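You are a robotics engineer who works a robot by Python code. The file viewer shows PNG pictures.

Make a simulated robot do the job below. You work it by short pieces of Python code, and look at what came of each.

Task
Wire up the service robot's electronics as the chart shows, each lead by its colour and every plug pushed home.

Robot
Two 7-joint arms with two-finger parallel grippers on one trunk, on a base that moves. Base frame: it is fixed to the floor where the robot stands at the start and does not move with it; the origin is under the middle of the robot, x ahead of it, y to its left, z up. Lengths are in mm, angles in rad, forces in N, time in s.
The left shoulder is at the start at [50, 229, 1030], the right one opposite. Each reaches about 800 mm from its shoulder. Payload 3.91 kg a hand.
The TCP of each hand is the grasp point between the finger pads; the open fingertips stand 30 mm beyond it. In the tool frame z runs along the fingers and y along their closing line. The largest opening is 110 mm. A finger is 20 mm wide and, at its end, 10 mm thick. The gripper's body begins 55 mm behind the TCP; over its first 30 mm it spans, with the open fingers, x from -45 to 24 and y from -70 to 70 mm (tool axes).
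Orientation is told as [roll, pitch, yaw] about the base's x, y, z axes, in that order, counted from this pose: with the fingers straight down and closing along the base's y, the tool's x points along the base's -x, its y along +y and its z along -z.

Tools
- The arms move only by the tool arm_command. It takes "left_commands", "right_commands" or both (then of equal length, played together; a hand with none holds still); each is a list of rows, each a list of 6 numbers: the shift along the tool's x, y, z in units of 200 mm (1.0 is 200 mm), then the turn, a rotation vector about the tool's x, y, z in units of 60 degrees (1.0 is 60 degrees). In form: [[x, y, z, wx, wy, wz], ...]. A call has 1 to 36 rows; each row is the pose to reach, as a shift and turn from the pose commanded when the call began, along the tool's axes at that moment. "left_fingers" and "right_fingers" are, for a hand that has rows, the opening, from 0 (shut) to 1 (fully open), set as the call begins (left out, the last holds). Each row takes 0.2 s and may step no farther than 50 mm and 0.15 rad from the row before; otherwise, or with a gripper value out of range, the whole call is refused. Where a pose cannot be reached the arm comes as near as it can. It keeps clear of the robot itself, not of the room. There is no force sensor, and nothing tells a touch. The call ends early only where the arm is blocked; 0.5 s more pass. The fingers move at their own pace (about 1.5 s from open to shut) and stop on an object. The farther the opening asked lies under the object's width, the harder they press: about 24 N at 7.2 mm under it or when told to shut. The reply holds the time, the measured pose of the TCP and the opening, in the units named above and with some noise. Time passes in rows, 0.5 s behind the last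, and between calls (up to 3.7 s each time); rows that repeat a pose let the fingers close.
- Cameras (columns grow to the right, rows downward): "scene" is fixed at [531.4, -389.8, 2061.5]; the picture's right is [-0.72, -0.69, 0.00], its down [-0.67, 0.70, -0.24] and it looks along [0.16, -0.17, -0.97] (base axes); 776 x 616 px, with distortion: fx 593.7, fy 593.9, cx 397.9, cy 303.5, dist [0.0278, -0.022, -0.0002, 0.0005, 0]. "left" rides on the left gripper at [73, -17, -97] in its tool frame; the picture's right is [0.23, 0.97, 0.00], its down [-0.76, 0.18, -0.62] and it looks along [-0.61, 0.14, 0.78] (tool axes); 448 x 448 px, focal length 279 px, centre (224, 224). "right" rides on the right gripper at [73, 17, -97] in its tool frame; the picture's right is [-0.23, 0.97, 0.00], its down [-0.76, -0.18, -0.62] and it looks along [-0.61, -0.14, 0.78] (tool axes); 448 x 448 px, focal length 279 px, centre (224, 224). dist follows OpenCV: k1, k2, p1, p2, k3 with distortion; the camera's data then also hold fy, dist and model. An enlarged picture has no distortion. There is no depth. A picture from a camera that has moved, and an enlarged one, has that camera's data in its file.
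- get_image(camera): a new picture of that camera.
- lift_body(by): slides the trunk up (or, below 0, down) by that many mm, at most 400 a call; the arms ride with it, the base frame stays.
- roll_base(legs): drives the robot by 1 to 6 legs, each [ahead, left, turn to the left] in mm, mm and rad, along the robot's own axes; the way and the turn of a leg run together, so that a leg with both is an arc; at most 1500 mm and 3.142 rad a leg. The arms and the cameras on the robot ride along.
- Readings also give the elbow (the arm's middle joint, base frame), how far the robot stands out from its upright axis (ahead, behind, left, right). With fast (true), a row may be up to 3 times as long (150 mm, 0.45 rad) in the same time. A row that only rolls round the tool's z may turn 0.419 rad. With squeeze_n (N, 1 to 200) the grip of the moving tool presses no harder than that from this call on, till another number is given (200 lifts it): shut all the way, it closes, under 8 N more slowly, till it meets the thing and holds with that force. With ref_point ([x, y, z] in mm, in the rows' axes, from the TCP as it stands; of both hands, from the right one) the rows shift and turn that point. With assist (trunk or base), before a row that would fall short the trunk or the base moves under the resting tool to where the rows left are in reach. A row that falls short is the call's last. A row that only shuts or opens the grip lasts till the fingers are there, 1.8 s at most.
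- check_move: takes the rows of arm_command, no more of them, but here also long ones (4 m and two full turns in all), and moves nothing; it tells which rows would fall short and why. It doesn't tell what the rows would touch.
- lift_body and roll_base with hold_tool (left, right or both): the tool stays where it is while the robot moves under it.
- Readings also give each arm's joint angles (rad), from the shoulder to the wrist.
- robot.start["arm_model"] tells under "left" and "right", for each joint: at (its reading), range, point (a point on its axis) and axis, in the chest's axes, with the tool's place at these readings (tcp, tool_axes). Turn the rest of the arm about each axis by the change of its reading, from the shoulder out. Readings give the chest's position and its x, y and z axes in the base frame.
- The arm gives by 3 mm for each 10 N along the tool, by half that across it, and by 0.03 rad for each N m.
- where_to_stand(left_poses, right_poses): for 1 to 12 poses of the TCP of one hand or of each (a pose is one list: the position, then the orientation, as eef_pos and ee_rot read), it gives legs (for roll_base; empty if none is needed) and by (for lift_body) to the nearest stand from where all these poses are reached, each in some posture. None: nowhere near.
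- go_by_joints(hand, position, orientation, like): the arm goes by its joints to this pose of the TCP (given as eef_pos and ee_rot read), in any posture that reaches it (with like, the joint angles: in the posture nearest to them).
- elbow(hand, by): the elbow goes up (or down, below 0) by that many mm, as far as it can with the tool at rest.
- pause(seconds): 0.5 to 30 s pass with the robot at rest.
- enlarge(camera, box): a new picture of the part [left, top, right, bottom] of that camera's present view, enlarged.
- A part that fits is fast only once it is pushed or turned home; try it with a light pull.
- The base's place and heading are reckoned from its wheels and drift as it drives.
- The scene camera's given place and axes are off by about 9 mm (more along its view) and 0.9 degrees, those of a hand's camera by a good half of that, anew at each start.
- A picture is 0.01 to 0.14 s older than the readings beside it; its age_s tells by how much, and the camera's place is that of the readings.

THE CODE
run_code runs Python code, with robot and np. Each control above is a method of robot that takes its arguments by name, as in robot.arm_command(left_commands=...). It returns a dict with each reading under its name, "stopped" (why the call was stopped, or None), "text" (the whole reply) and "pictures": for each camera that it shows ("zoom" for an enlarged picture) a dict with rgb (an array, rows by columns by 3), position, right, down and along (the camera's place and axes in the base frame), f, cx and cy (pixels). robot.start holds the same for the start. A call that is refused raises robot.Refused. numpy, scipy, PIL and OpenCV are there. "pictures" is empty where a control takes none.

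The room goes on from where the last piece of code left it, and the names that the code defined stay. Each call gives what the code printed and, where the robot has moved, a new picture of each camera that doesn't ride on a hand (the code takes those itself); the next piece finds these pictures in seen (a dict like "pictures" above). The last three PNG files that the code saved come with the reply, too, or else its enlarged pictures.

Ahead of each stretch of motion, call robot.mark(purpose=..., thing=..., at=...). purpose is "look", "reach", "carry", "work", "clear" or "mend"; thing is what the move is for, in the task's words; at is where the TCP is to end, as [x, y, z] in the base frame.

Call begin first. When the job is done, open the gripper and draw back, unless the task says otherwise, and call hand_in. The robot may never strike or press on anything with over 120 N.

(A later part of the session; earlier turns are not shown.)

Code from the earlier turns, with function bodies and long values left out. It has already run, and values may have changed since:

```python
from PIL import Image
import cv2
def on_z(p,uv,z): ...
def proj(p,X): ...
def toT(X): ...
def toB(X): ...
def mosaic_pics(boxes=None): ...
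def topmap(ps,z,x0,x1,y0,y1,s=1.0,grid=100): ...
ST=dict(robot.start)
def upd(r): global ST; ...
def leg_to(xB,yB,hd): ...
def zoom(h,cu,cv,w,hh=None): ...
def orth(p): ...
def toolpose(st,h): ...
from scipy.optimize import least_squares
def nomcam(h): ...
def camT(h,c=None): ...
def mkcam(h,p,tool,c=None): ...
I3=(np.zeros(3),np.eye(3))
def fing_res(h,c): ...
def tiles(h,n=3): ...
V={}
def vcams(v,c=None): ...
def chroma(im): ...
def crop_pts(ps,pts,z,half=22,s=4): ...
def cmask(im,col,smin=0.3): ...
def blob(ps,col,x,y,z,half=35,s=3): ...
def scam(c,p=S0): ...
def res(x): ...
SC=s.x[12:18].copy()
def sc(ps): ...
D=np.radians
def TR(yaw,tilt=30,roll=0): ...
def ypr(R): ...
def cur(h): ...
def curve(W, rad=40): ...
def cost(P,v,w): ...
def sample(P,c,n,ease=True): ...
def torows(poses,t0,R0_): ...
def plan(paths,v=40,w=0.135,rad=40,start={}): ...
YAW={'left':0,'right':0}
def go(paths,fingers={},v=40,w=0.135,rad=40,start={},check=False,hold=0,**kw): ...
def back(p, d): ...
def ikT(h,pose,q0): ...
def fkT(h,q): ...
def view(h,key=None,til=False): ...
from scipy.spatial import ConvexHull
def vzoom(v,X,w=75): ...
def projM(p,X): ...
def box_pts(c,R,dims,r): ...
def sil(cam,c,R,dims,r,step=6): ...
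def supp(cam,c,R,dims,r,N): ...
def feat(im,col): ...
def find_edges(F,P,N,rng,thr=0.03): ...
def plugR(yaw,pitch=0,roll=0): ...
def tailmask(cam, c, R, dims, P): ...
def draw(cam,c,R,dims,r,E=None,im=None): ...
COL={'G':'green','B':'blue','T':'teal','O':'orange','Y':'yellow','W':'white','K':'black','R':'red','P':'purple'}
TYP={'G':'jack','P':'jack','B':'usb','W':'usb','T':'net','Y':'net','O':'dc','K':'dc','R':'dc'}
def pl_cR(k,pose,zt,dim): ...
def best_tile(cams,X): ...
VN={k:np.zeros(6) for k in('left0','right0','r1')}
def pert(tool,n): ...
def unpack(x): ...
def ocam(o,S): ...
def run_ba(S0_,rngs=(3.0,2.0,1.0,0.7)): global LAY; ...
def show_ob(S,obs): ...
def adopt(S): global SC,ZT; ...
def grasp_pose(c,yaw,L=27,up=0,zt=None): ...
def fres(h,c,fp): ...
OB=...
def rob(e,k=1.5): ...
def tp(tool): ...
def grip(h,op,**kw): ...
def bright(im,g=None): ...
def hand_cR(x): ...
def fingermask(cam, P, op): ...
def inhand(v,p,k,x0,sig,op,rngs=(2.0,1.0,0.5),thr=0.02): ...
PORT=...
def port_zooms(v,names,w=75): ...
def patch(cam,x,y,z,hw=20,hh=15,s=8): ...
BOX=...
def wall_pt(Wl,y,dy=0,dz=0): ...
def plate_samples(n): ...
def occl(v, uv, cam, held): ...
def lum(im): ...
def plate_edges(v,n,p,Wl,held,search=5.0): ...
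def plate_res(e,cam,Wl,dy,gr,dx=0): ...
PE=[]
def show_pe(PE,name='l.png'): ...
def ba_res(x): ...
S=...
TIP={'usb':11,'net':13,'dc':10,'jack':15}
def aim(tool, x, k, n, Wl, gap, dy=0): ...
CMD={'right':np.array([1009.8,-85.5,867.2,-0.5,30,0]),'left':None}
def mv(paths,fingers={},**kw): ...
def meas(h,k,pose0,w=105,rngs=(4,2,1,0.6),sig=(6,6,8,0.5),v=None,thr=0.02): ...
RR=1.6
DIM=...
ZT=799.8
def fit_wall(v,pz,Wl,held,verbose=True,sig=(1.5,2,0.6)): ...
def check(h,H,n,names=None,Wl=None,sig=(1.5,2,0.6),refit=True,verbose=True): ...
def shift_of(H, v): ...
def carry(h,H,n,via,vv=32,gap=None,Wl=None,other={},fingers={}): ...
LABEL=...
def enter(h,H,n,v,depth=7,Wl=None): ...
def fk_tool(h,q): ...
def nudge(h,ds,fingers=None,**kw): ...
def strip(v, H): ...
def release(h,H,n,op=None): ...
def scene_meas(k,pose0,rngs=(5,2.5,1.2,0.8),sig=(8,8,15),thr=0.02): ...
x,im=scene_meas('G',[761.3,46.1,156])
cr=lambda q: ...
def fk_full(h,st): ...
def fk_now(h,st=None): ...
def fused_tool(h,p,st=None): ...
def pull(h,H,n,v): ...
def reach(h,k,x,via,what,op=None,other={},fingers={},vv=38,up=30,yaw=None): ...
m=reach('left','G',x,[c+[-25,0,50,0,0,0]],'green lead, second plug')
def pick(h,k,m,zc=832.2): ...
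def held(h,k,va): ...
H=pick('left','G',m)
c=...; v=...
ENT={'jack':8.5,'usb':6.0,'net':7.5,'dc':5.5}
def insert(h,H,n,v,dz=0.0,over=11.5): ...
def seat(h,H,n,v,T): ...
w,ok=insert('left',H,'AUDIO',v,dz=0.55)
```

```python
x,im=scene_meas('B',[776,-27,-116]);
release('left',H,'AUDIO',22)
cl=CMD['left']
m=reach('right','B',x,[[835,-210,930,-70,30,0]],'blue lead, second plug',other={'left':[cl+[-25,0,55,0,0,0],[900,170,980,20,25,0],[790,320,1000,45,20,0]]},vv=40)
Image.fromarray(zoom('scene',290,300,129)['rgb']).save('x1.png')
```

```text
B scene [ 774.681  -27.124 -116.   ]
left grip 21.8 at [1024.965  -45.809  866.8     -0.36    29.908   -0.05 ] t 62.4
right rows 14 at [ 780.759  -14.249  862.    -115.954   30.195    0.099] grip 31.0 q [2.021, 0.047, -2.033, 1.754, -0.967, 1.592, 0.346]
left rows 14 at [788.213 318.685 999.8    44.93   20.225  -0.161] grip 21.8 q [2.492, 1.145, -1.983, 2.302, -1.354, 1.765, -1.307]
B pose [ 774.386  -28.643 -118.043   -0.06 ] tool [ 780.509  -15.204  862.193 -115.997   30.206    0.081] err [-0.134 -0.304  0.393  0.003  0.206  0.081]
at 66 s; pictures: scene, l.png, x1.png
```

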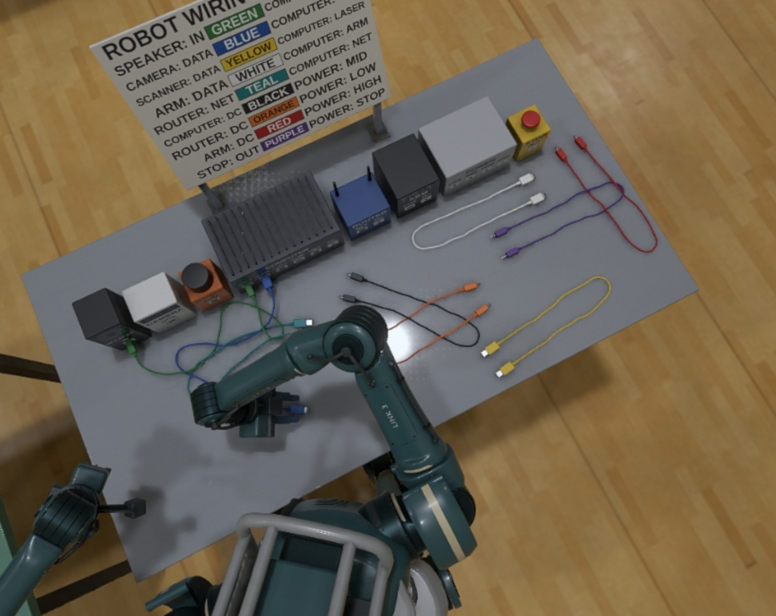

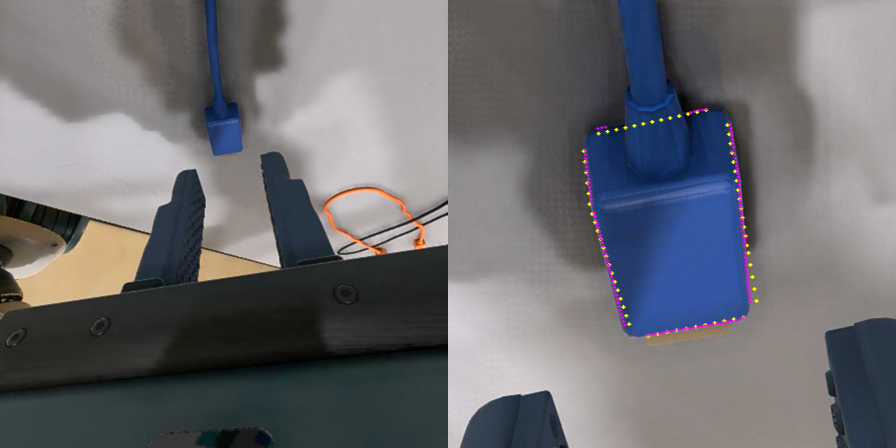

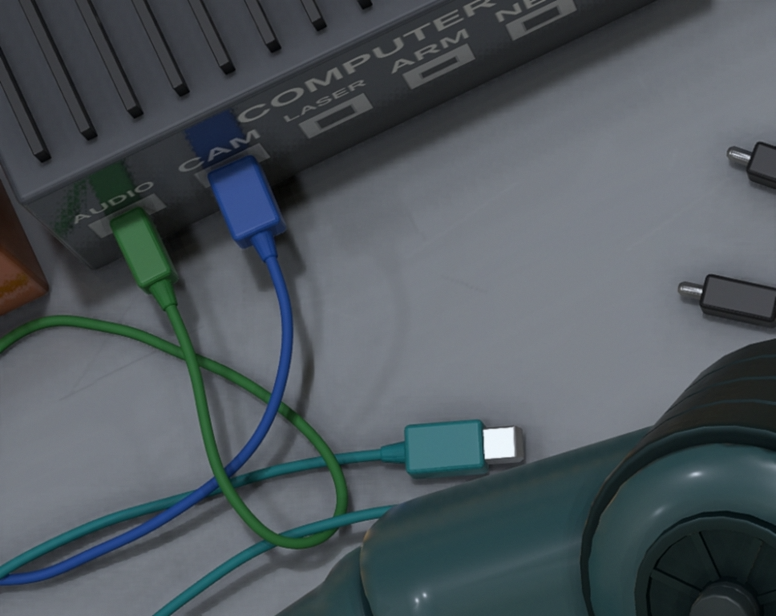

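```python
def sil2(cam,c,R,dims,r,step=4):
    uv,zc=projM(cam,box_pts(c,R,dims,r)); rp=r*cam['f']/zc
    hv=ConvexHull(uv).vertices; P=[];N=[];IJ=[]
    for i,j in zip(hv,np.roll(hv,-1)):
        d=uv[j]-uv[i];l=np.linalg.norm(d)
        if l<8: continue
        n=np.array([d[1],-d[0]])/l
        for u in np.linspace(0.04,0.96,max(2,int(l/step))):
            P.append(uv[i]+d*u+n*(rp[i]*(1-u)+rp[j]*u));N.append(n);IJ.append((i,j,u))
    return np.array(P),np.array(N),np.array(IJ)
def eres(cam,c,R,dims,r,E,IJ):
    uv,zc=projM(cam,box_pts(c,R,dims,r));rp=r*cam['f']/zc;i=IJ[:,0].astype(int);j=IJ[:,1].astype(int);u=IJ[:,2]
    d=uv[j]-uv[i];n=np.stack([d[:,1],-d[:,0]],1)/np.linalg.norm(d,axis=1)[:,None]
    return ((E-uv[i])*n).sum(1)-(rp[i]*(1-u)+rp[j]*u)
def edges(cam,F,c,R,dim,rng,thr=0.02,op=None,step=4):
    P,N,IJ=sil2(cam,c,R,dim,RR,step);m=tailmask(cam,c,R,dim,P)
    if op is not None: m&=fingermask(cam,P,op)
    P,N,IJ=P[m],N[m],IJ[m];E,ok=find_edges(F,P,N,max(3,rng*cam['f']/projM(cam,c)[1]),thr);return E[ok],IJ[ok]
def fitbox(cam,F,dim,cR,x0,sig,rngs,thr=0.02,op=None,step=4,se=0.4,x=None):
    x0=np.array(x0,float);x=x0.copy() if x is None else np.array(x,float)
    for rng in rngs:
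        E,IJ=edges(cam,F,*cR(x),dim,rng,thr,op,step)
        if len(E)<5: break
        x=least_squares(lambda x:np.r_[rob(eres(cam,*cR(x),dim,RR,E,IJ),2)/(se*np.sqrt(len(E))),(x-x0)/sig],x).x
    return x,E
def inhand(v,p,k,x0,sig,op,rngs=(2.0,1.0,0.5),thr=0.02):
    cam=mkcam(v['h'],p,I3);dim=DIM[TYP[k[0]]];x,E=fitbox(cam,feat(p['rgb'],COL[k[0]]),dim,hand_cR,x0,sig,rngs,thr,op)
    return x,draw(cam,*hand_cR(x),dim,RR,E,bright(p['rgb']))
def meas(h,k,pose0,w=105,rngs=(3.5,2,1,0.6),sig=(6,6,8,0.4),v=None,thr=0.02):
    v=view(h) if v is None else v;dim=DIM[TYP[k[0]]];p=vzoom(v,toB([pose0[0],pose0[1],ZT+6]),w);cam=mkcam(h,p,v['tool'])
    cR=lambda x:(toB([x[0],x[1],ZT+dim[2]/2+x[3]]),plugR(x[2]))
    x,E=fitbox(cam,feat(p['rgb'],COL[k[0]]),dim,cR,[*pose0[:3],0],sig,rngs,thr)
    v.update(z=p,x=x,im=draw(cam,*cR(x),dim,RR,E,bright(p['rgb'])),est=tp(v['tool']));print(k,'pose',x,'tool err',(v['est']-CMD[h])[:3]);return v
def scene_meas(k,pose0,rngs=(5,2.5,1.2,0.8),sig=(8,8,15),thr=0.02,z=None):
    dim=DIM[TYP[k[0]]];z=ZT+dim[2]/2 if z is None else z;uv=proj(scam(SC),toB([pose0[0],pose0[1],z]))
    p=zoom('scene',uv[0],uv[1],129);cam=scam(SC,p);cR=lambda x:(toB([x[0],x[1],z]),plugR(x[2]))
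    x,E=fitbox(cam,feat(p['rgb'],COL[k[0]]),dim,cR,pose0[:3],sig,rngs,thr,step=2.5,se=0.3)
    im=draw(cam,*cR(x),dim,RR);u=projM(cam,cR(x)[0])[0];print(k,'scene',x)
    return x,cv2.getRectSubPix(im,(260,260),tuple(map(float,u)))
# redo the joint fit with the corrected residual
def ba_plug(x):
    S=unpack(x); out=[fres('left',S['left'],S['fp']),fres('right',S['right'],S['fp']),(S['fp']-[9.7,0.6,30])/[0.5,0.5,0.5],S['sc'][:3]/12,S['sc'][3:]/.012]
    for h in('left','right'): out+=[S[h][:3]/3.5,S[h][3:]/.006]
    for k in VN: out+=[S[k][:3]/(0.7 if k in('left0','right0') else 0.4),S[k][3:]/0.001]
    for t in DIM: out.append((S[t]-[27.5,{'jack':12.7,'dc':12.7,'usb':18,'net':18}[t],12.5])/1.5)
    for o in OB:
        cam=ocam(o,S);dim=S[TYP[o['k'][0]]];c,R=pl_cR(o['k'],S[o['k']],S['z'][0],dim)
        out.append(rob(eres(cam,c,R,dim,RR,o['E'],o['IJ']))/(0.5*np.sqrt(len(o['E']))))
    return np.concatenate(out)
def run_ba(S0_,rngs):
    global LAY
    LAY=[(k,len(v)) for k,v in S0_.items()];x=np.concatenate([np.array(v,float) for v in S0_.values()])
    for rng in rngs:
        S=unpack(x)
        for o in OB:
            cam=ocam(o,S);dim=S[TYP[o['k'][0]]];o['E'],o['IJ']=edges(cam,o['F'],*pl_cR(o['k'],S[o['k']],S['z'][0],dim),dim,rng)
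        x=least_squares(ba_res,x,x_scale='jac',max_nfev=15).x
    return unpack(x)
for k in('r1','r2','g1a','p1'): V[k]['tool']=fused_tool('right',V[k]['full'],V[k]['st'])
def addview(key,vv,k=None):
    V[key]=vv;VN[key]=np.zeros(6);S[key]=np.zeros(6)
    if k: OB.append(dict(k=k,v=key,p=vv['z'],F=feat(vv['z']['rgb'],COL[k[0]])))
addview('g2a',H['va'],'G2');addview('b2m',m,'B2');addview('pa',v)
for e in v['pe']: PE.append(dict(v='pa',**e))
S['jack']=DIM['jack'].copy();S['G2']=np.array([760.,46.7,156])
S=run_ba(S,(1.5,0.7))
for k in S: print(k,S[k])
```

```text
left [ 0.491  1.611 -4.247 -0.001 -0.     0.005]
right [-2.323 -3.976 -0.493  0.006 -0.001  0.   ]
sc [-2.465  2.238 -9.182  0.015  0.01  -0.009]
z [800.023]
left0 [-0.414  0.129 -0.056 -0.     0.     0.   ]
right0 [-0.084 -0.123  0.173 -0.     0.    -0.   ]
r1 [-0.225 -0.231 -0.083 -0.     0.    -0.   ]
jack [27.555 11.603 12.287]
usb [27.492 17.715 12.506]
net [27.173 18.209 12.769]
dc [27.777 12.54  12.687]
G1 [784.74   89.863 159.945]
G2 [760.99   46.194 155.904]
B1 [ 813.229  -42.4   -121.975]
B2 [ 774.676  -27.204 -119.394]
T2 [ 884.352 -132.232  -75.005]
O1 [ 839.801 -470.53   -98.773]
O2 [ 783.488 -467.698  -81.913]
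Y1 [ 702.036 -448.503   97.448]
r2 [ 0.001 -0.214  0.412 -0.     0.     0.   ]
fp [ 9.74   1.03  30.074]
g1a [ 0.249 -0.197 -0.162 -0.     0.    -0.   ]
p1 [ 0.174  0.327 -0.385  0.     0.     0.   ]
wall [1053.98    -0.135  840.005    0.007]
by [-0.132  0.686 -0.223 -0.    -0.    -0.     0.     0.   ]
gr [-0.118  0.093]
pitch [39.998]
g2a [ 0.109  0.031 -0.145  0.    -0.     0.   ]
b2m [ 0.039  0.435 -0.32   0.    -0.     0.   ]
pa [-0.181 -0.156  0.616  0.    -0.    -0.   ]
at 66 s; pictures: none, as the robot has not moved
```

```python
adopt(S);WALL=S['wall'].copy();WALL[0]+=0.3;GR=S['gr'].copy();PORT['CAMERA']+=0.6;PORT['SCAN']-=0.2
DIM={'jack':np.array([27.5,12.4,12.5]),'usb':np.array([27.5,17.7,12.5]),'net':np.array([27.4,18.2,12.7]),'dc':np.array([27.6,12.6,12.6])}
m=meas('right','B',[774.7,-27.2,-119.4],v=m)
H=pick('right','B',m)
if H['ok']:
    c=CMD['right']
    v=carry('right',H,'CAMERA',[c+[8,6,48,12,0,0],[880,70,892,-40,30,0]])
```

```text
B pose [ 774.399  -27.95  -120.895    0.004] tool err [-0.134 -0.304  0.393]
right cmd [ 781.5  -16.   832.2 -120.9   30.     0. ] fk err [-0.02 -1.39  0.69  0.16  0.27 -0.01] grip 31.0 
right grip 16.9 at [ 781.866  -16.192  833.5   -120.71    30.195   -0.   ] t 67.6
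c0 -26.67 inhand [ 13.541   0.238 -26.716  -0.006  -0.148  -0.049]
right rows 18 at [1010.084  120.368  868.4     -0.589   30.252    0.049] grip 16.9 q [1.841, -0.117, -1.953, 1.211, -1.703, 1.168, -1.719]
wall [1054.496   -0.004  840.222    0.008] by {1: 0.37, 2: -0.18} [('CAMERA', 28, 0.6), ('SCAN', 108, 0.6)]
inhand [ 13.414   0.321 -26.738] to go [17.696  2.506 -1.001  0.189 -0.2   -0.047] | face gap 17.6 err [ 0.741 -2.093  1.238]
at 72 s; pictures: scene, g.png, l.png
```

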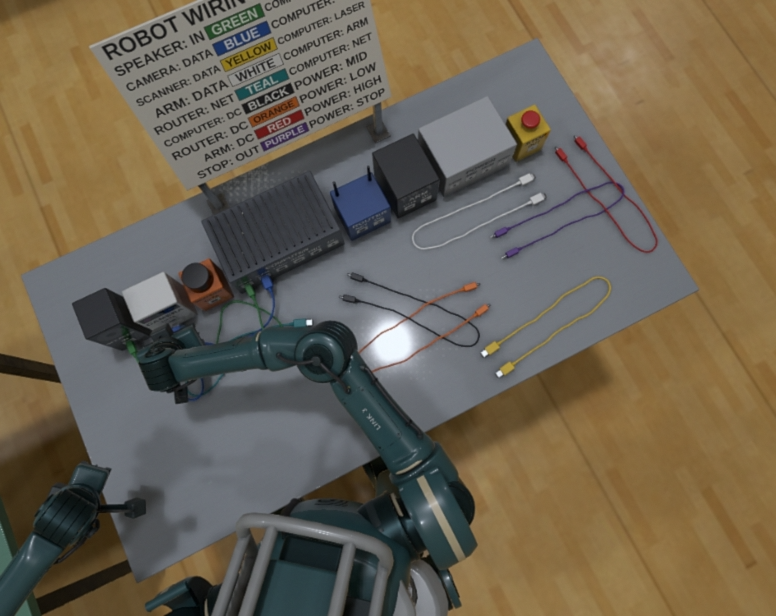

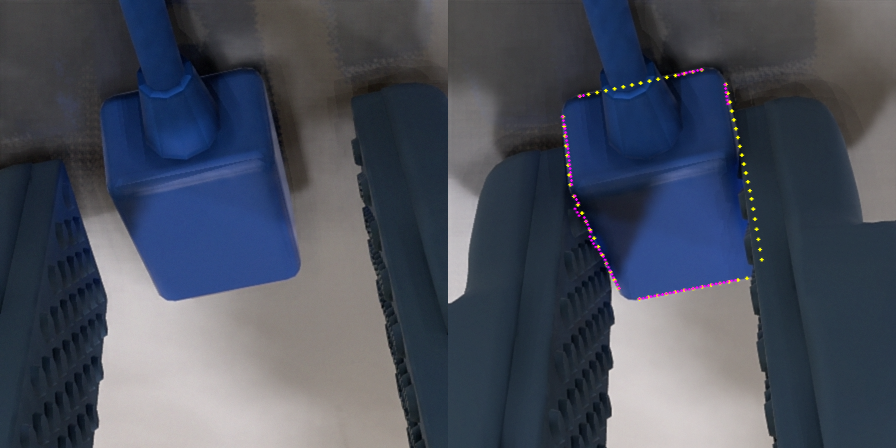

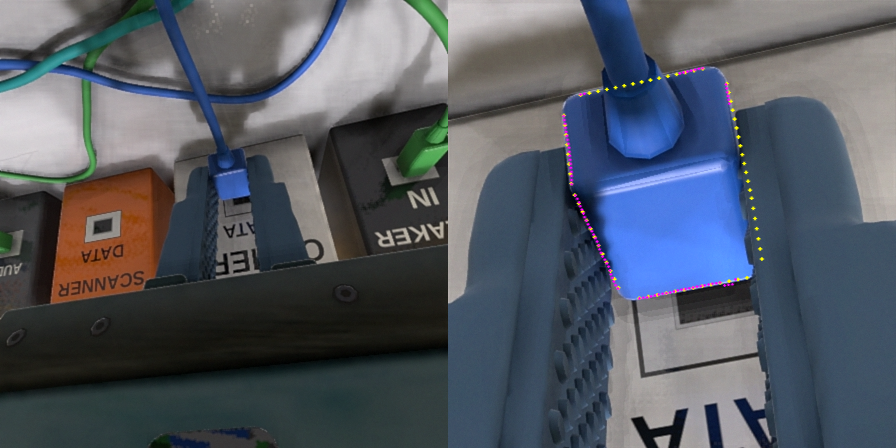

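```python
def trim(h,H,n,v,fwd=3.5,fr=0.7):
    e=v['est']-CMD[h];d=v['d']+fr*e
    nudge(h,[[fwd*0.5,d[1]*0.8,d[2]*0.8],[fwd,d[1],d[2]]])
    w=check(h,H,n,Wl=v['W']);Image.fromarray(w['ic']).save('l.png');return w
v=trim('right',H,'CAMERA',v)
```

```text
right cmd [1013.3  123.3  866.6   -0.4   30.     0. ] fk err [ 0.82 -1.05  2.15 -0.31  0.22  0.03] grip 16.9 
wall [1054.361    0.317  840.161    0.007] by {1: 0.36, 2: -0.17} [('CAMERA', 24, 0.7), ('SCAN', 108, 0.6)]
inhand [ 13.503   0.321 -26.706] to go [13.837  0.63  -1.624  0.277 -0.206 -0.012] | face gap 13.74 err [ 0.86  -0.97   1.897]
at 73 s; pictures: scene, l.png
```

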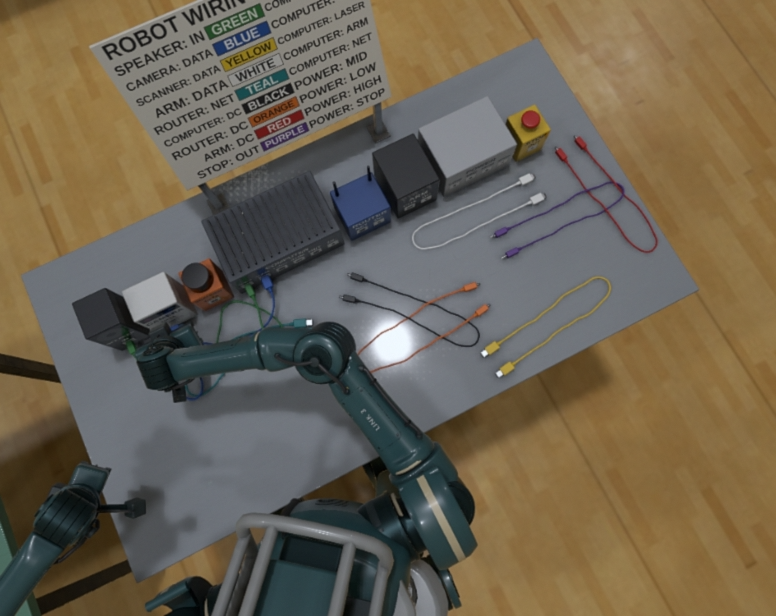

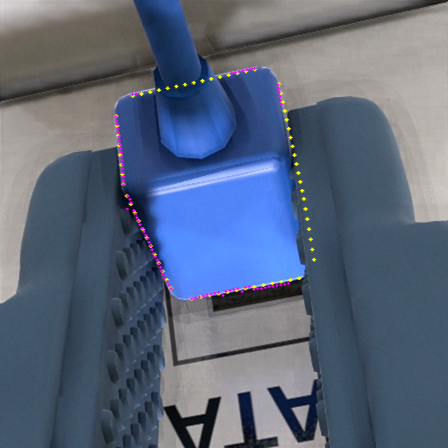

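```python
def facex(q): return float(q['est'][0]+27*D(q['est'][4]-30))
def seat(h,H,n,v,T):
    nudge(h,[[T*f,0,0] for f in(0.22,0.46,0.7,0.88,1)])
    w0=check(h,H,n,Wl=v['W'],sig=(1,1,0.6),verbose=False);s0=strip(w0,H)
    for i in range(2):
        nudge(h,[[2.5,0,0]])
        w=check(h,H,n,Wl=v['W'],sig=(1,1,0.6),verbose=False);s1=strip(w,H);e=w['est']-CMD[h];gap=w['d'][0]+27*D(w['d'][4])
        adv=facex(w)-facex(w0);print('   strip',s0,s1,'advance',round(adv,2));Image.fromarray(np.hstack([w0['ic'],w['ic']])).save('l.png')
        if adv<1.0 and gap<1.2: return w,True
        if e[0]<-12.5: break
        w0,s0=w,s1
    return w,False
def finish(h,H,n,v,dz=0.0,over=8.0):
    w,ok=insert(h,H,n,v,dz,over);print('seated',ok)
    if ok:
        w2=pull(h,H,n,w);Image.fromarray(np.hstack([w['ic'],w2['ic']])).save('l.png');ok=abs(facex(w2)-facex(w))<0.9;print('holds',ok)
    return w,ok
w,ok=finish('right',H,'CAMERA',v,dz=0.2)
```

```text
right cmd [1021.2  124.   865.2   -0.2   30.     0. ] fk err [-0.92 -0.98  1.72  0.01  0.03 -0.1 ] grip 16.9 
right cmd [1035.2  124.   865.2   -0.2   30.     0. ] fk err [-7.44 -1.27  1.09 -0.08 -0.62 -0.32] grip 16.9 
inhand [ 13.352   0.34  -26.768] to go [-0.547 -0.421 -0.286 -0.153  0.652  0.366] | face gap -0.24 err [-7.489 -1.23   1.478]
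right cmd [1037.7  124.   865.2   -0.2   30.     0. ] fk err [-9.53 -1.23  1.79 -0.05 -0.77 -0.45] grip 16.9 
inhand [ 13.335   0.335 -26.768] to go [-0.557 -0.477 -0.445 -0.202  0.896  0.434] | face gap -0.14 err [-9.595 -1.18   1.903]
   strip (5.45, 8.65) (5.4, 8.6) advance 0.28
seated True
right cmd [1025.9  124.   865.2   -0.2   30.     0. ] fk err [ 1.86 -0.9   2.15 -0.11  0.45 -0.08] grip 16.9 
inhand [ 13.351   0.342 -26.762] to go [ 0.574 -0.722 -0.041 -0.197 -0.414  0.077] | face gap 0.38 err [ 1.712 -0.921  2.091]
strip (5.4, 8.6) -> (5.45, 8.8) face x 1027.64 -> 1027.84
holds True
at 76 s; pictures: scene, l.png
```

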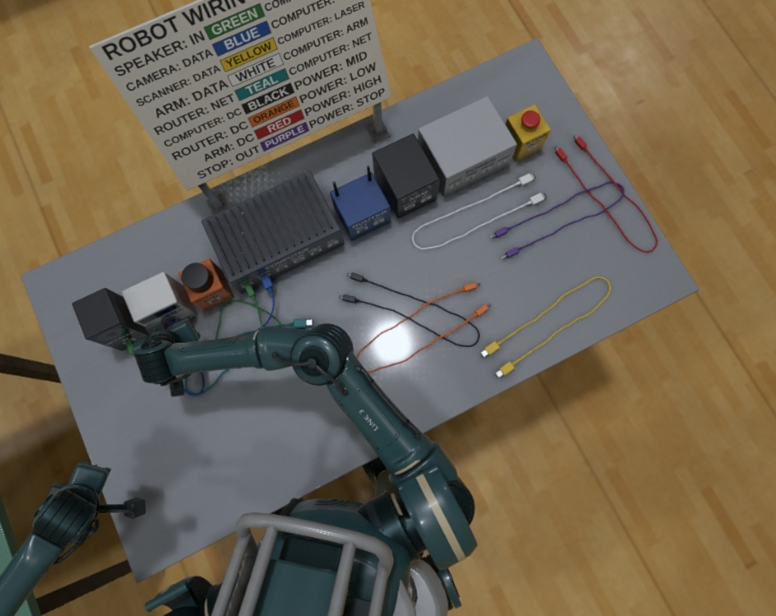

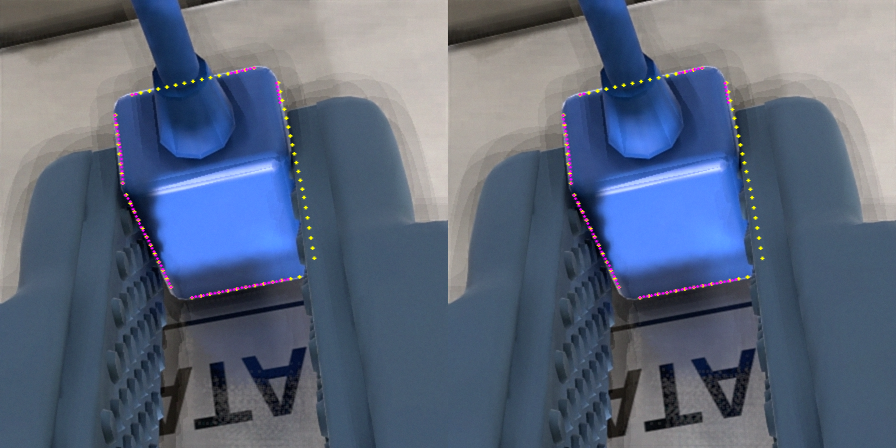

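```python
release('right',H,'CAMERA',28)
c=CMD['right']
robot.mark(purpose='reach',thing='black lead, first plug',at=list(map(float,toB([970,-265,832]))))
mv({'right':[c+[-25,0,55,0,0,0],[935,-90,945,30,30,0]]},fingers={'right':25.6},v=38)
def roll_to(x,y,hd=None):
    hd=ST['robot x, y, heading'][2] if hd is None else hd
    b={h:tp(fk_now(h)) for h in CMD};g=toB([x,y,0]);L=leg_to(g[0],g[1],hd)
    r=upd(robot.roll_base(legs=[L]));print('leg',np.round(L,3),'base',toT(ST['robot x, y, heading'][:2]+[0])[:2],ST['robot x, y, heading'][2],r['stopped'])
    for h in CMD:
        d=tp(fk_now(h))-b[h];d[3]=(d[3]+180)%360-180;CMD[h]=CMD[h]+d*[1,1,0,1,0,0]
roll_to(455,-150)
v=view('right');v['pz']=port_zooms(v,['LASER','ARM','NET','DC','RNET'],75)
W2,by,est,pe=fit_wall(v,v['pz'],WALL,None,True,(5,5,0.5))
Image.fromarray(bright(v['full']['rgb'])).save('l.png')
PS=mosaic_pics([[x,y,x+194,y+154] for x,y in[(90,260),(250,220),(330,250),(420,130)]])
Image.fromarray(topmap(sc([seen['scene']]+PS),ZT+4,680,1080,-760,280,1.3)).save('map.png')
```

```text
right grip 28.1 at [1025.487  124.195  866.6     -0.245   30.08     0.149] t 76.5
right rows 9 at [933.37  -89.792 945.     30.093  30.367   0.   ] grip 25.6 q [2.061, 0.775, -1.888, 2.005, -1.597, 1.054, -2.389]
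leg [   2.618 -176.493    0.   ] base [ 456.957 -154.217] -0.332 None
wall [1054.285    0.882  840.056    0.009] by {3: 0.0, 4: 0.12} [('LASER', 98, 0.6), ('NET', 108, 0.6), ('DC', 65, 0.3), ('RNET', 108, 0.5)]
at 81 s; pictures: scene, l.png, map.png
```

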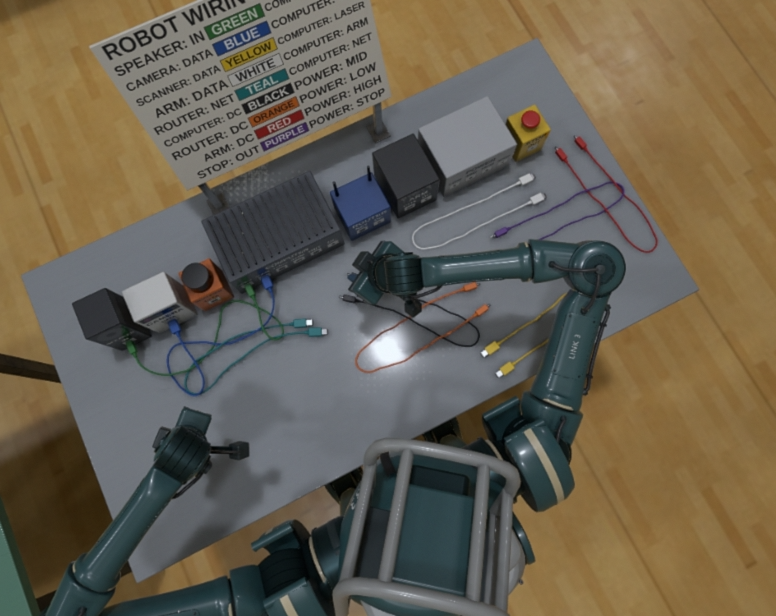

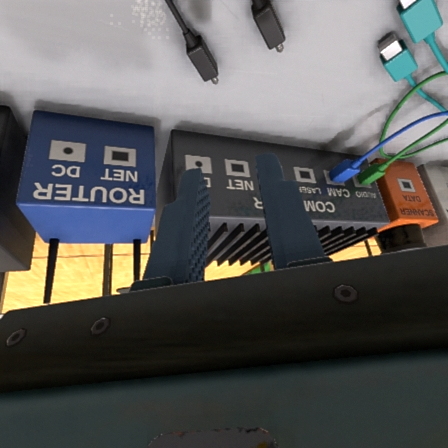

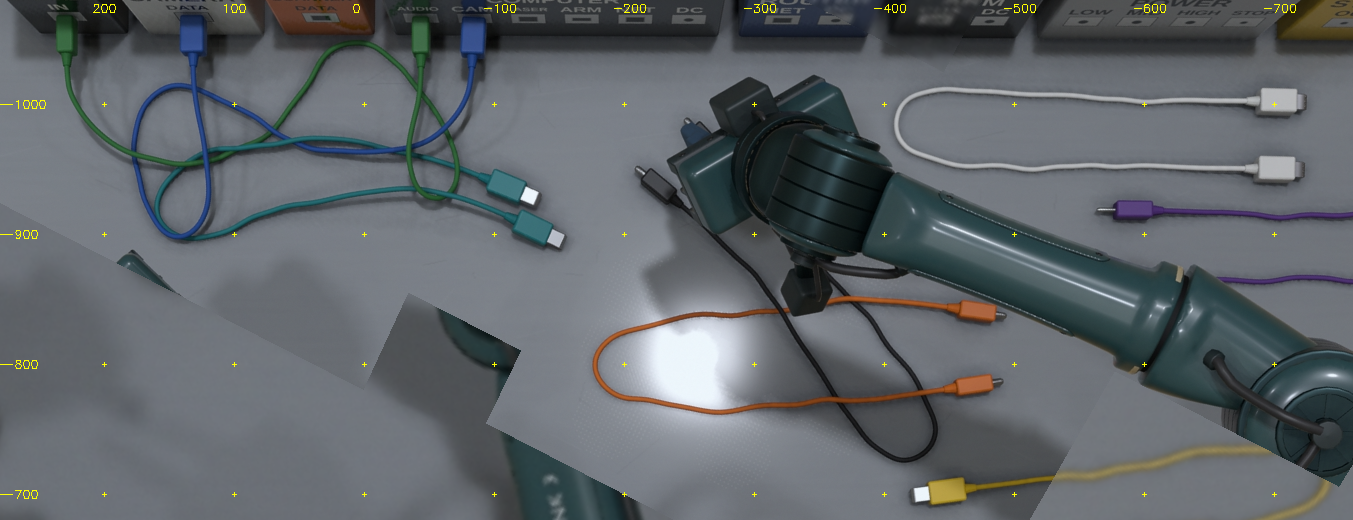

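```python
WALL=np.array([1054.3,0.7,840.0,0.0085])
m0=meas('right','K',[977,-262,47],w=80,rngs=(6,3,1.5,0.8),v=v);i1=m0['im'];x1=m0['x']
m0=meas('right','K',[937,-225,50],w=80,rngs=(6,3,1.5,0.8),v=v);i2=m0['im'];xK2=m0['x']
Image.fromarray(np.hstack([i1,i2])).save('x1.png')
gp=grasp_pose(x1,x1[2],27.4);print(mv({'right':[gp+[0,0,55,0,0,0],gp+[0,0,30,0,0,0]]},check=True))
```

```text
K pose [ 970.9   -260.708   42.897    0.182] tool err [-1.34  -1.114 -0.193]
K pose [ 936.425 -224.568   49.532   -0.276] tool err [-1.34  -1.114 -0.193]
every row is in reach
at 81 s; pictures: scene, x1.png
```

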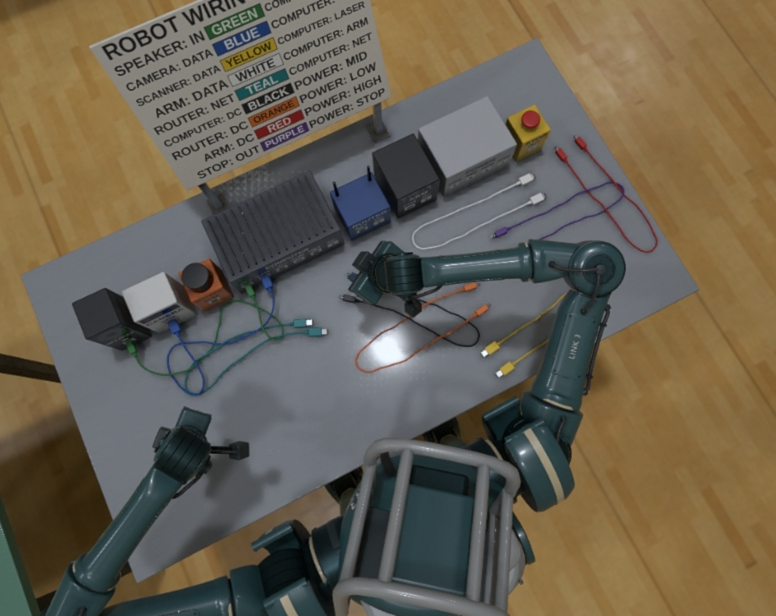

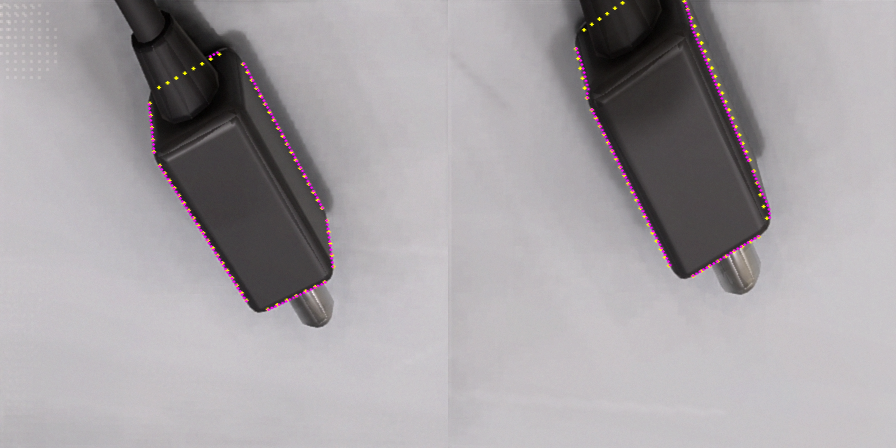

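```python
def mv(paths,fingers={},v=38,w=0.135,rad=40,check=False,tail={}):
    a=plan(paths,v,w,rad,{h:CMD[h] for h in paths});nt=max([len(t) for t in tail.values()]+[0])
    for h in paths:
        c0=CMD[h];key=h+'_commands'
        a[key]+=torows(tail[h],toB(c0[:3]),TR(*c0[3:])) if h in tail else [a[key][-1]]*nt
    if check: return robot.check_move(**a)['text']
    for h,f in fingers.items(): a[h+'_fingers']=float(f/110)
    r=upd(robot.arm_command(**a))
    for h,W in paths.items():
        e=tail[h][-1] if h in tail else W[-1];CMD[h]=np.r_[e,np.zeros(6-len(e))].astype(float);YAW[h]=CMD[h][3];er=tp(fk_now(h))-CMD[h];er[3]=(er[3]+180)%360-180
        print(h,'rows',len(a[h+'_commands']),'cmd',CMD[h].round(1),'err',er.round(2),'grip',ST[h+'_gripper_width'],'q',np.round(ST[h+'_joint angles'],2))
    if r['stopped']: print('STOPPED',r['stopped'],r['text'])
    return r
def sample(P,c,n,ease=True):
    k=np.arange(n)+0.5; sp=np.minimum(1,np.minimum(k+0.3,n-k+0.1)/2.2)
    u=np.cumsum(sp)/sp.sum()*c[-1]
    return np.array([np.interp(u,c,P[:,j]) for j in range(6)]).T
def fetch(h,k,x,via,what,op=None,other={},fingers={},vv=38,yaw=None,close=True,off=(0,0)):
    gp=grasp_pose(x,x[2] if yaw is None else yaw,27.4);gp[2]=832.3;gp[:2]+=off
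    P={h:via+[gp+[0,0,45,0,0,0],gp+[0,0,7,0,0,0]],**other};tl={h:[gp+[0,0,2,0,0,0],gp]}
    txt=mv(P,check=True,v=vv,rad=30,tail=tl)
    if not txt.startswith('every'): print(txt);return None
    robot.mark(purpose='reach',thing=what,at=list(map(float,toB(gp[:3]))))
    mv(P,{h:DIM[TYP[k[0]]][1]+12 if op is None else op,**fingers},v=vv,rad=30,tail=tl)
    va=view(h);t,R=va['tool'];va['z']=vzoom(va,t+R@[0,0,26],100);c0=ZT+6.25-tp(va['tool'])[2]
    xa,ia=inhand(va,va['z'],k,[13.6,0,c0,0,0,0],np.array([4,4,0.15,0.1,5,0.3]),ST[h+'_gripper_width'],rngs=(3,1.5,0.6));print('before closing',xa)
    Image.fromarray(np.hstack([bright(va['full']['rgb']),ia])).save('g.png')
    if not close or abs(xa[0]-13.8)>2.3 or abs(xa[1])>3.5 or abs(xa[4])>8: return dict(ok=False,va=va,x=xa,k=k)
    grip(h,0);return held(h,k,va)
def carry(h,H,n,via,vv=32,gap=None,Wl=None,other={},fingers={},run=28):
    k=H['k'];gap=TIP[TYP[k[0]]]+7 if gap is None else gap;Wl=WALL if Wl is None else Wl
    tg=aim(None,H['x'],k,n,Wl,gap);f=lambda s,z=0:tg+[-s,0,z,0,0,0]
    P={h:via+[f(run+5,2),f(10)],**other};tl={h:[f(6),f(3),f(1.2),f(0)]};txt=mv(P,check=True,v=vv,rad=30,tail=tl)
    if not txt.startswith('every'): print(txt);return None
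    robot.mark(purpose='carry',thing=f"{COL[k[0]]} plug to {LABEL[n]}",at=list(map(float,toB(aim(None,H['x'],k,n,Wl,0)[:3]))))
    mv(P,fingers,v=vv,rad=30,tail=tl)
    v=check(h,H,n,Wl=Wl,sig=(2,2,0.5))
    Image.fromarray(np.hstack([bright(v['full']['rgb']),v['ic']])).save('l.png');return v
BYS=np.array([.7,.5,.5,.01,1,2,2,2])
H=fetch('right','K',x1,[],'black lead, first plug',vv=28)
```

```text
right rows 8 cmd [ 960.9 -270.   832.3   42.9   30.     0. ] err [-0.83 -1.6  -0.5  -0.07  0.15 -0.12] grip 24.7 q [ 1.82  0.77 -1.98  1.91 -1.72  0.81 -2.67]
before closing [ 14.348  -0.449 -25.708  -0.002  -1.135  -0.259]
right grip 11.9 at [ 959.557 -270.331  832.3     42.783   30.08    -0.05 ] t 83.8
c0 -25.68 inhand [ 15.012   0.252 -25.689   0.001  -0.183   0.043]
at 84 s; pictures: scene, g.png
```

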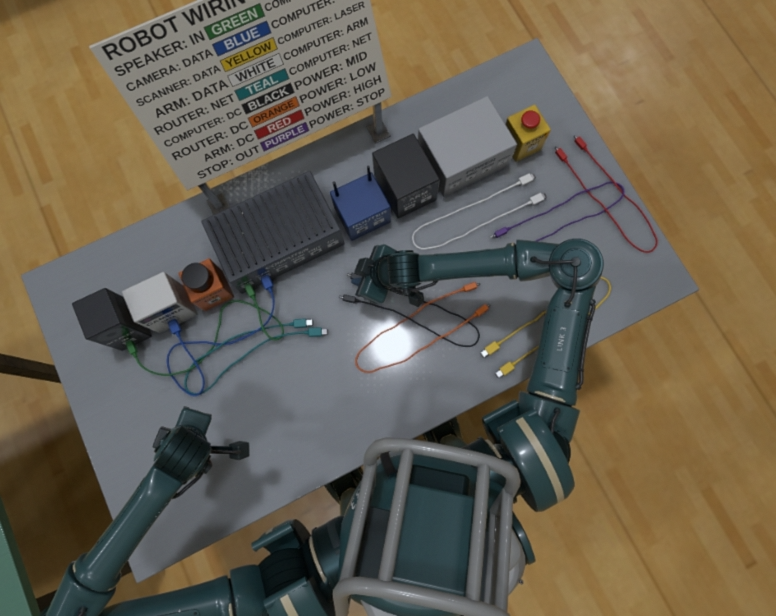

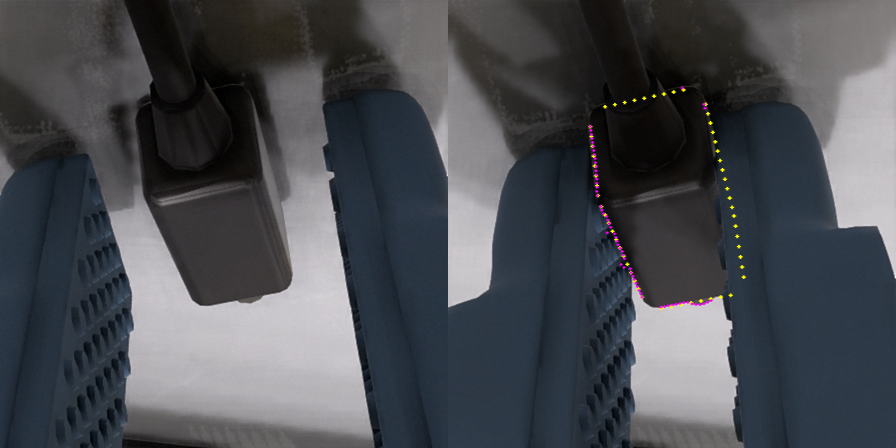

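```python
H['x'][0]=14.5
c=CMD['right']
v=carry('right',H,'MID',[c+[-5,-10,50,-5,0,0],[945,-500,888,8,30,0]])
```

```text
right rows 18 cmd [1004.  -583.6  865.7   -0.5   30.     0. ] err [-1.26 -1.36 -0.5   0.23  0.07  0.13] grip 11.9 q [ 1.92  1.25 -2.01  1.63 -1.68  0.97 -2.7 ]
wall [1054.207    2.557  839.668    0.006] by {5: -0.59, 6: 0.4, 7: 2.05} [('ADC', 61, 0.9), ('LOW', 88, 0.6), ('MID', 15, 0.1), ('HIGH', 19, 0.3), ('STOP', 88, 0.8), ('OUT', 48, 0.2)]
inhand [ 14.466  -0.123 -25.661] to go [19.575  3.953  0.072 -0.02  -0.059 -0.142] | face gap 19.55 err [-1.167 -1.569 -0.432]
at 88 s; pictures: scene, l.png
```

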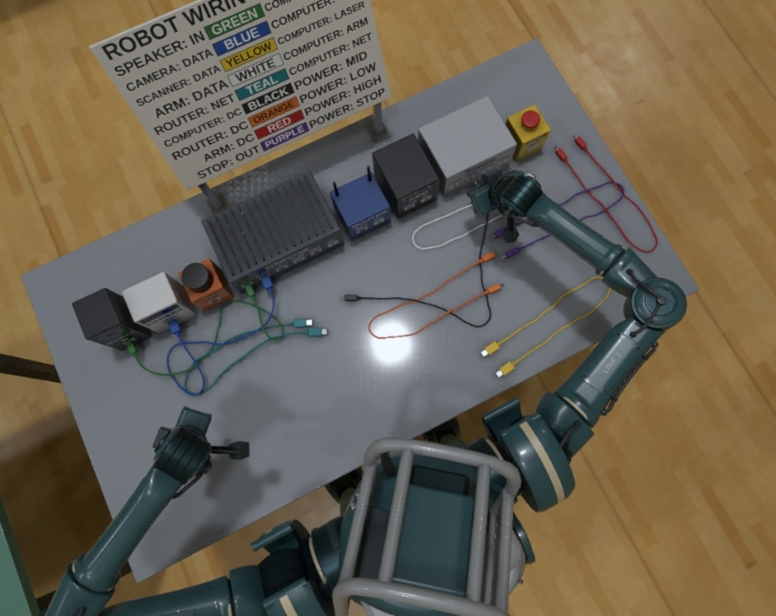

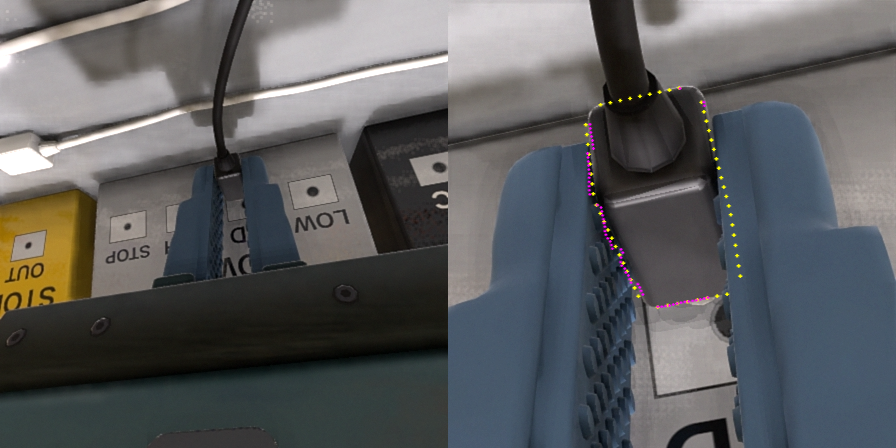

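```python
def absorb(v):
    # fold the measured box offsets into the port list
    seenb={BOX[e['n']] for e in v['pe']}
    for n in PORT:
        if BOX[n] in seenb: PORT[n]+=v['by'][BOX[n]]+v['W'][1]-WALL[1]
    v['W']=v['W'].copy();v['W'][1]=WALL[1]
absorb(v);BYS=np.array([.7,.5,.5,.01,1,.7,.3,.7]);WALL[3]=0.0065
v['d'][1]-=0.35
v=trim('right',H,'MID',v,fwd=5,fr=0.3)
v['d'][1]+=v['x'][1]-0.25
if abs(v['d'][1])<1.5 and abs(v['d'][2])<1.5: w,ok=finish('right',H,'MID',v)
```

```text
right cmd [1009.  -580.5  865.6   -0.5   30.     0. ] fk err [-2.05 -2.03 -0.72  0.08  0.01  0.12] grip 11.9 
wall [1054.314    0.435  839.606    0.007] by {5: -0.11, 6: -0.15, 7: 0.88} [('ADC', 62, 1.0), ('LOW', 88, 0.5), ('HIGH', 30, 0.4), ('STOP', 88, 0.8), ('OUT', 88, 0.5)]
inhand [ 14.431  -0.122 -25.665] to go [15.221  0.963  0.101 -0.002  0.013 -0.122] | face gap 15.23 err [-2.004 -2.103 -0.461]
right cmd [1018.8 -579.9  865.7   -0.5   30.     0. ] fk err [-3.58 -2.19 -0.11  0.03 -0.3   0.09] grip 11.9 
right cmd [1032.3 -579.9  865.7   -0.5   30.     0. ] fk err [-10.8   -1.99   1.36   0.04  -0.91   0.04] grip 11.9 
inhand [ 14.441  -0.021 -25.676] to go [ 0.452  0.061 -0.934  0.134  0.947 -0.06 ] | face gap 0.9 err [-10.214  -1.961   1.225]
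right cmd [1034.8 -579.9  865.7   -0.5   30.     0. ] fk err [-13.43  -2.89   1.29  -0.16  -1.33   0.11] grip 11.9 
inhand [ 14.558   0.073 -25.681] to go [ 0.082 -0.05  -1.033  0.156  1.366 -0.056] | face gap 0.73 err [-13.09   -2.601   1.148]
   strip (5.7, 9.0) (5.7, 9.1) advance -0.57
seated True
right cmd [1019.3 -579.9  865.7   -0.5   30.     0. ] fk err [ 0.94 -1.36  0.2   0.1   0.46 -0.11] grip 11.9 
inhand [ 14.623   0.017 -25.671] to go [ 0.89   0.019  0.045  0.095 -0.422  0.033] | face gap 0.69 err [ 1.078 -1.561  0.155]
strip (5.7, 9.1) -> (5.8, 9.4) face x 1021.03 -> 1020.6
holds True
at 93 s; pictures: scene, l.png
```

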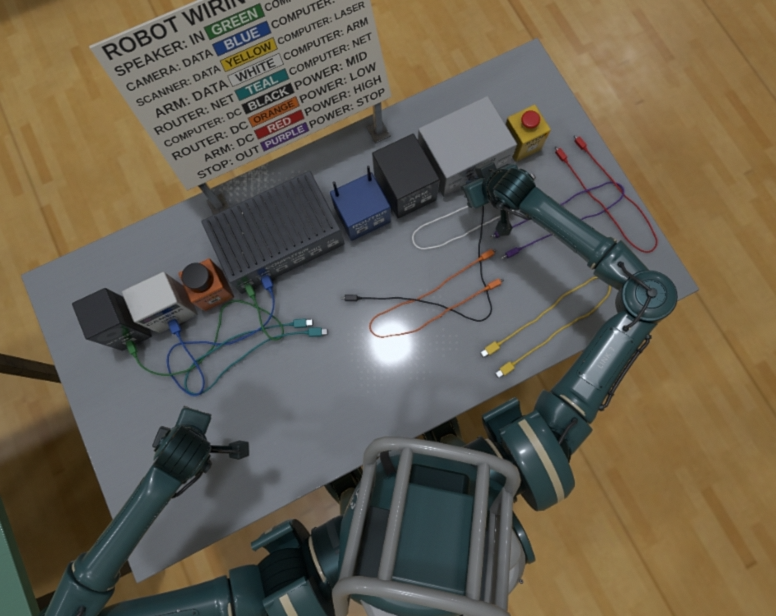

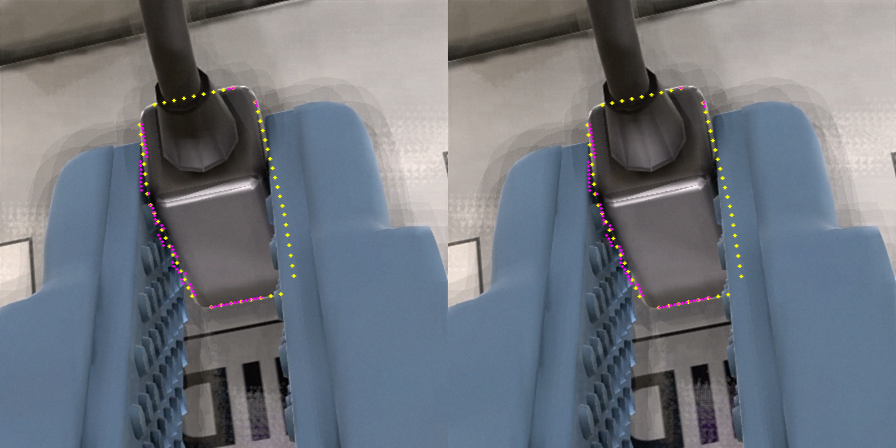

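```python
CMD['right'][:2]+=[-1.0,-1.5]
SC[:3]+=toB([0,0.8,0])
def scene_find(k,uv,yaw,**kw):
    X=toT(on_z(scam(SC),uv,ZT+8));return scene_meas(k,[X[0],X[1],yaw],**kw)
x,im=scene_find('K',(351,297.5),63)
xa,ia=scene_find('T',(300,323),-110);xb,ib=scene_find('T',(315,331),-112)
Image.fromarray(np.hstack([im,ia,ib])).save('x1.png')
c=CMD['right'];gp=grasp_pose(x,x[2],27.4)
print(mv({'right':[c+[-25,0,55,0,0,0],[935,-330,905,50,30,0],gp+[0,0,45,0,0,0],gp]},check=True))
```

```text
K scene [ 935.879 -229.774   62.44 ]
T scene [ 935.769 -107.916 -112.501]
T scene [ 904.743 -129.025 -114.468]
right hand would fall short: row 10, 11, 12, 13, 14 (row 10: joint 7 at its end (1 is at the shoulder); short by 32.0 mm and 0.105 rad; another posture of the arm reaches the last pose; with assist the robot looks for a place from which the rows are in reach)
at 93 s; pictures: scene, x1.png
```

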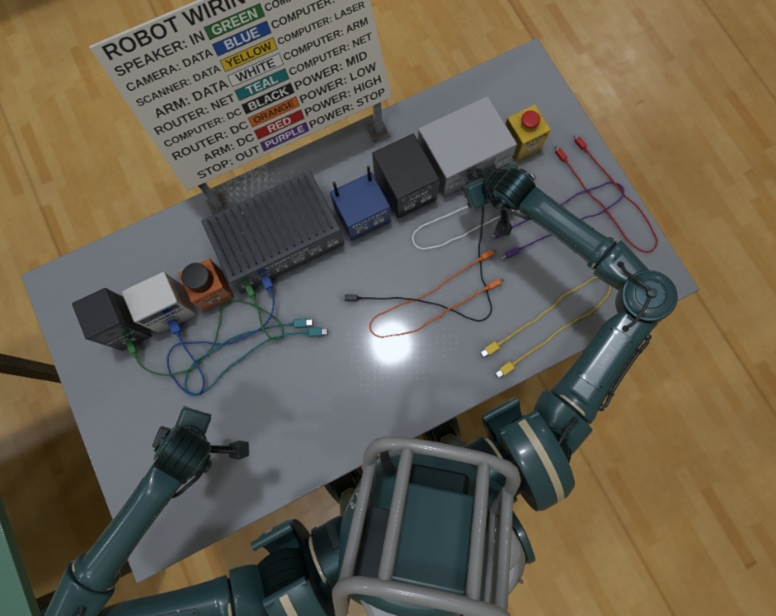

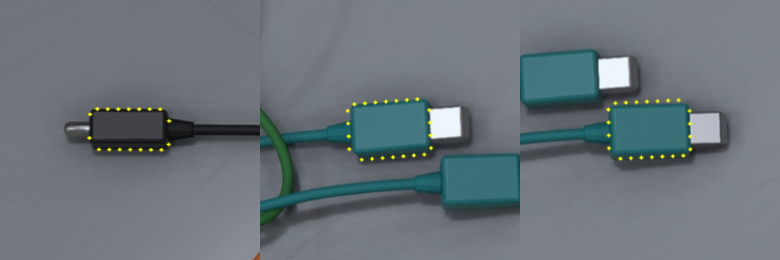

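```python
z=zoom('scene',480,280,129);Image.fromarray(bright(z['rgb'])).save('x1.png')
cl=CMD['left'];xK=x
print(mv({'left':[[880,-120,930,58,28,0],gp+[0,0,45,0,0,0],gp]},check=True))
```

```text
every row is in reach
at 93 s; pictures: scene, x1.png
```

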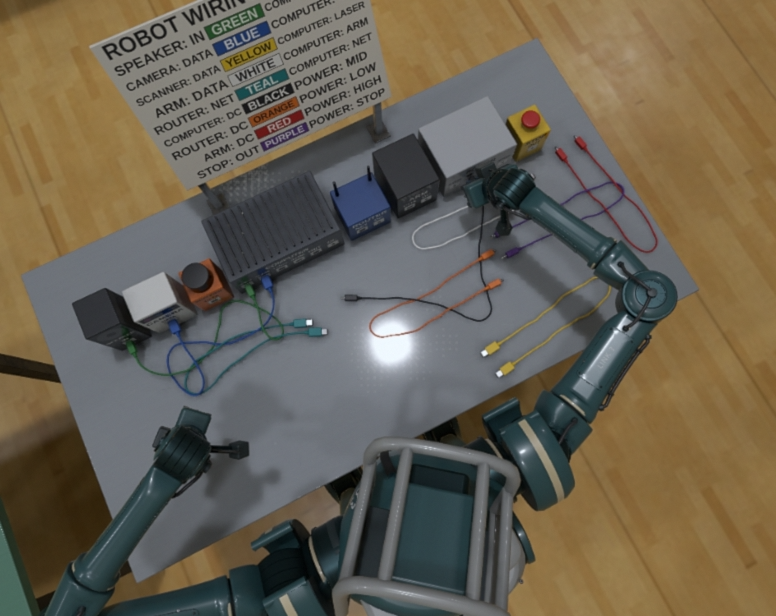

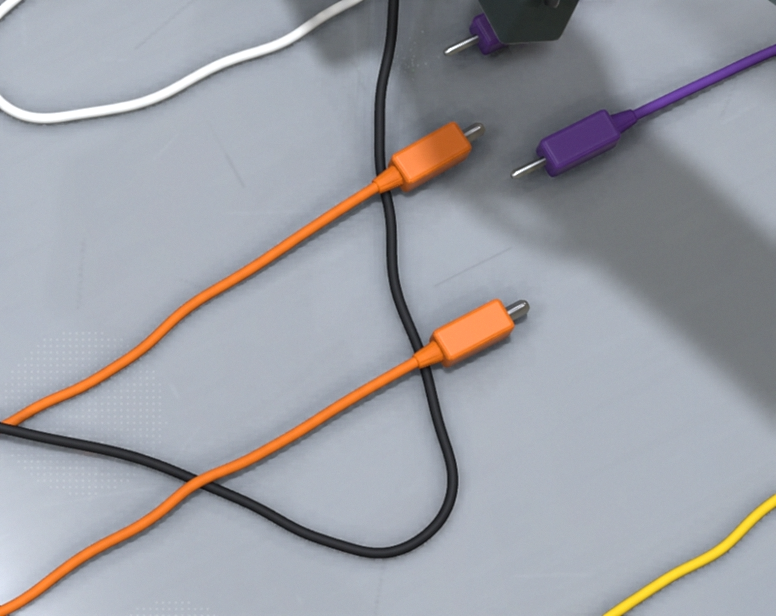

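```python
release('right',H,'MID',24.6)
cr_=CMD['right'];CMD['left'][:2]+=(tp(fk_now('left'))-CMD['left'])[:2]*0.5
H=fetch('left','K',xK,[[885,-150,925,58,28,0]],'black lead, second plug',other={'right':[cr_+[-25,0,55,0,0,0],[915,-625,945,-40,30,0]]},vv=42)
```

```text
right grip 25.1 at [1016.822 -580.82   867.4     -0.475   30.481   -0.049] t 93.2
left rows 15 cmd [ 929.6 -241.8  832.3   62.4   30.     0. ] err [-0.65 -3.35  0.22 -0.21 -0.26  0.09] grip 24.8 q [ 1.8  -0.4  -2.04  0.99 -1.43  1.62 -0.76]
right rows 15 cmd [ 915. -625.  945.  -40.   30.    0.] err [ 0.03 -2.56 -1.97  0.08  0.12  0.47] grip 25.1 q [ 2.18  1.42 -1.99  1.9  -1.91  1.5  -1.98]
before closing [ 14.42   -0.014 -26.461  -0.006   1.869   0.282]
left grip 11.9 at [ 928.511 -244.149  833.6     62.149   29.679    0.149] t 97.4
c0 -26.36 inhand [ 14.531  -0.427 -26.42   -0.011   0.405  -0.034]
at 97 s; pictures: scene, g.png
```

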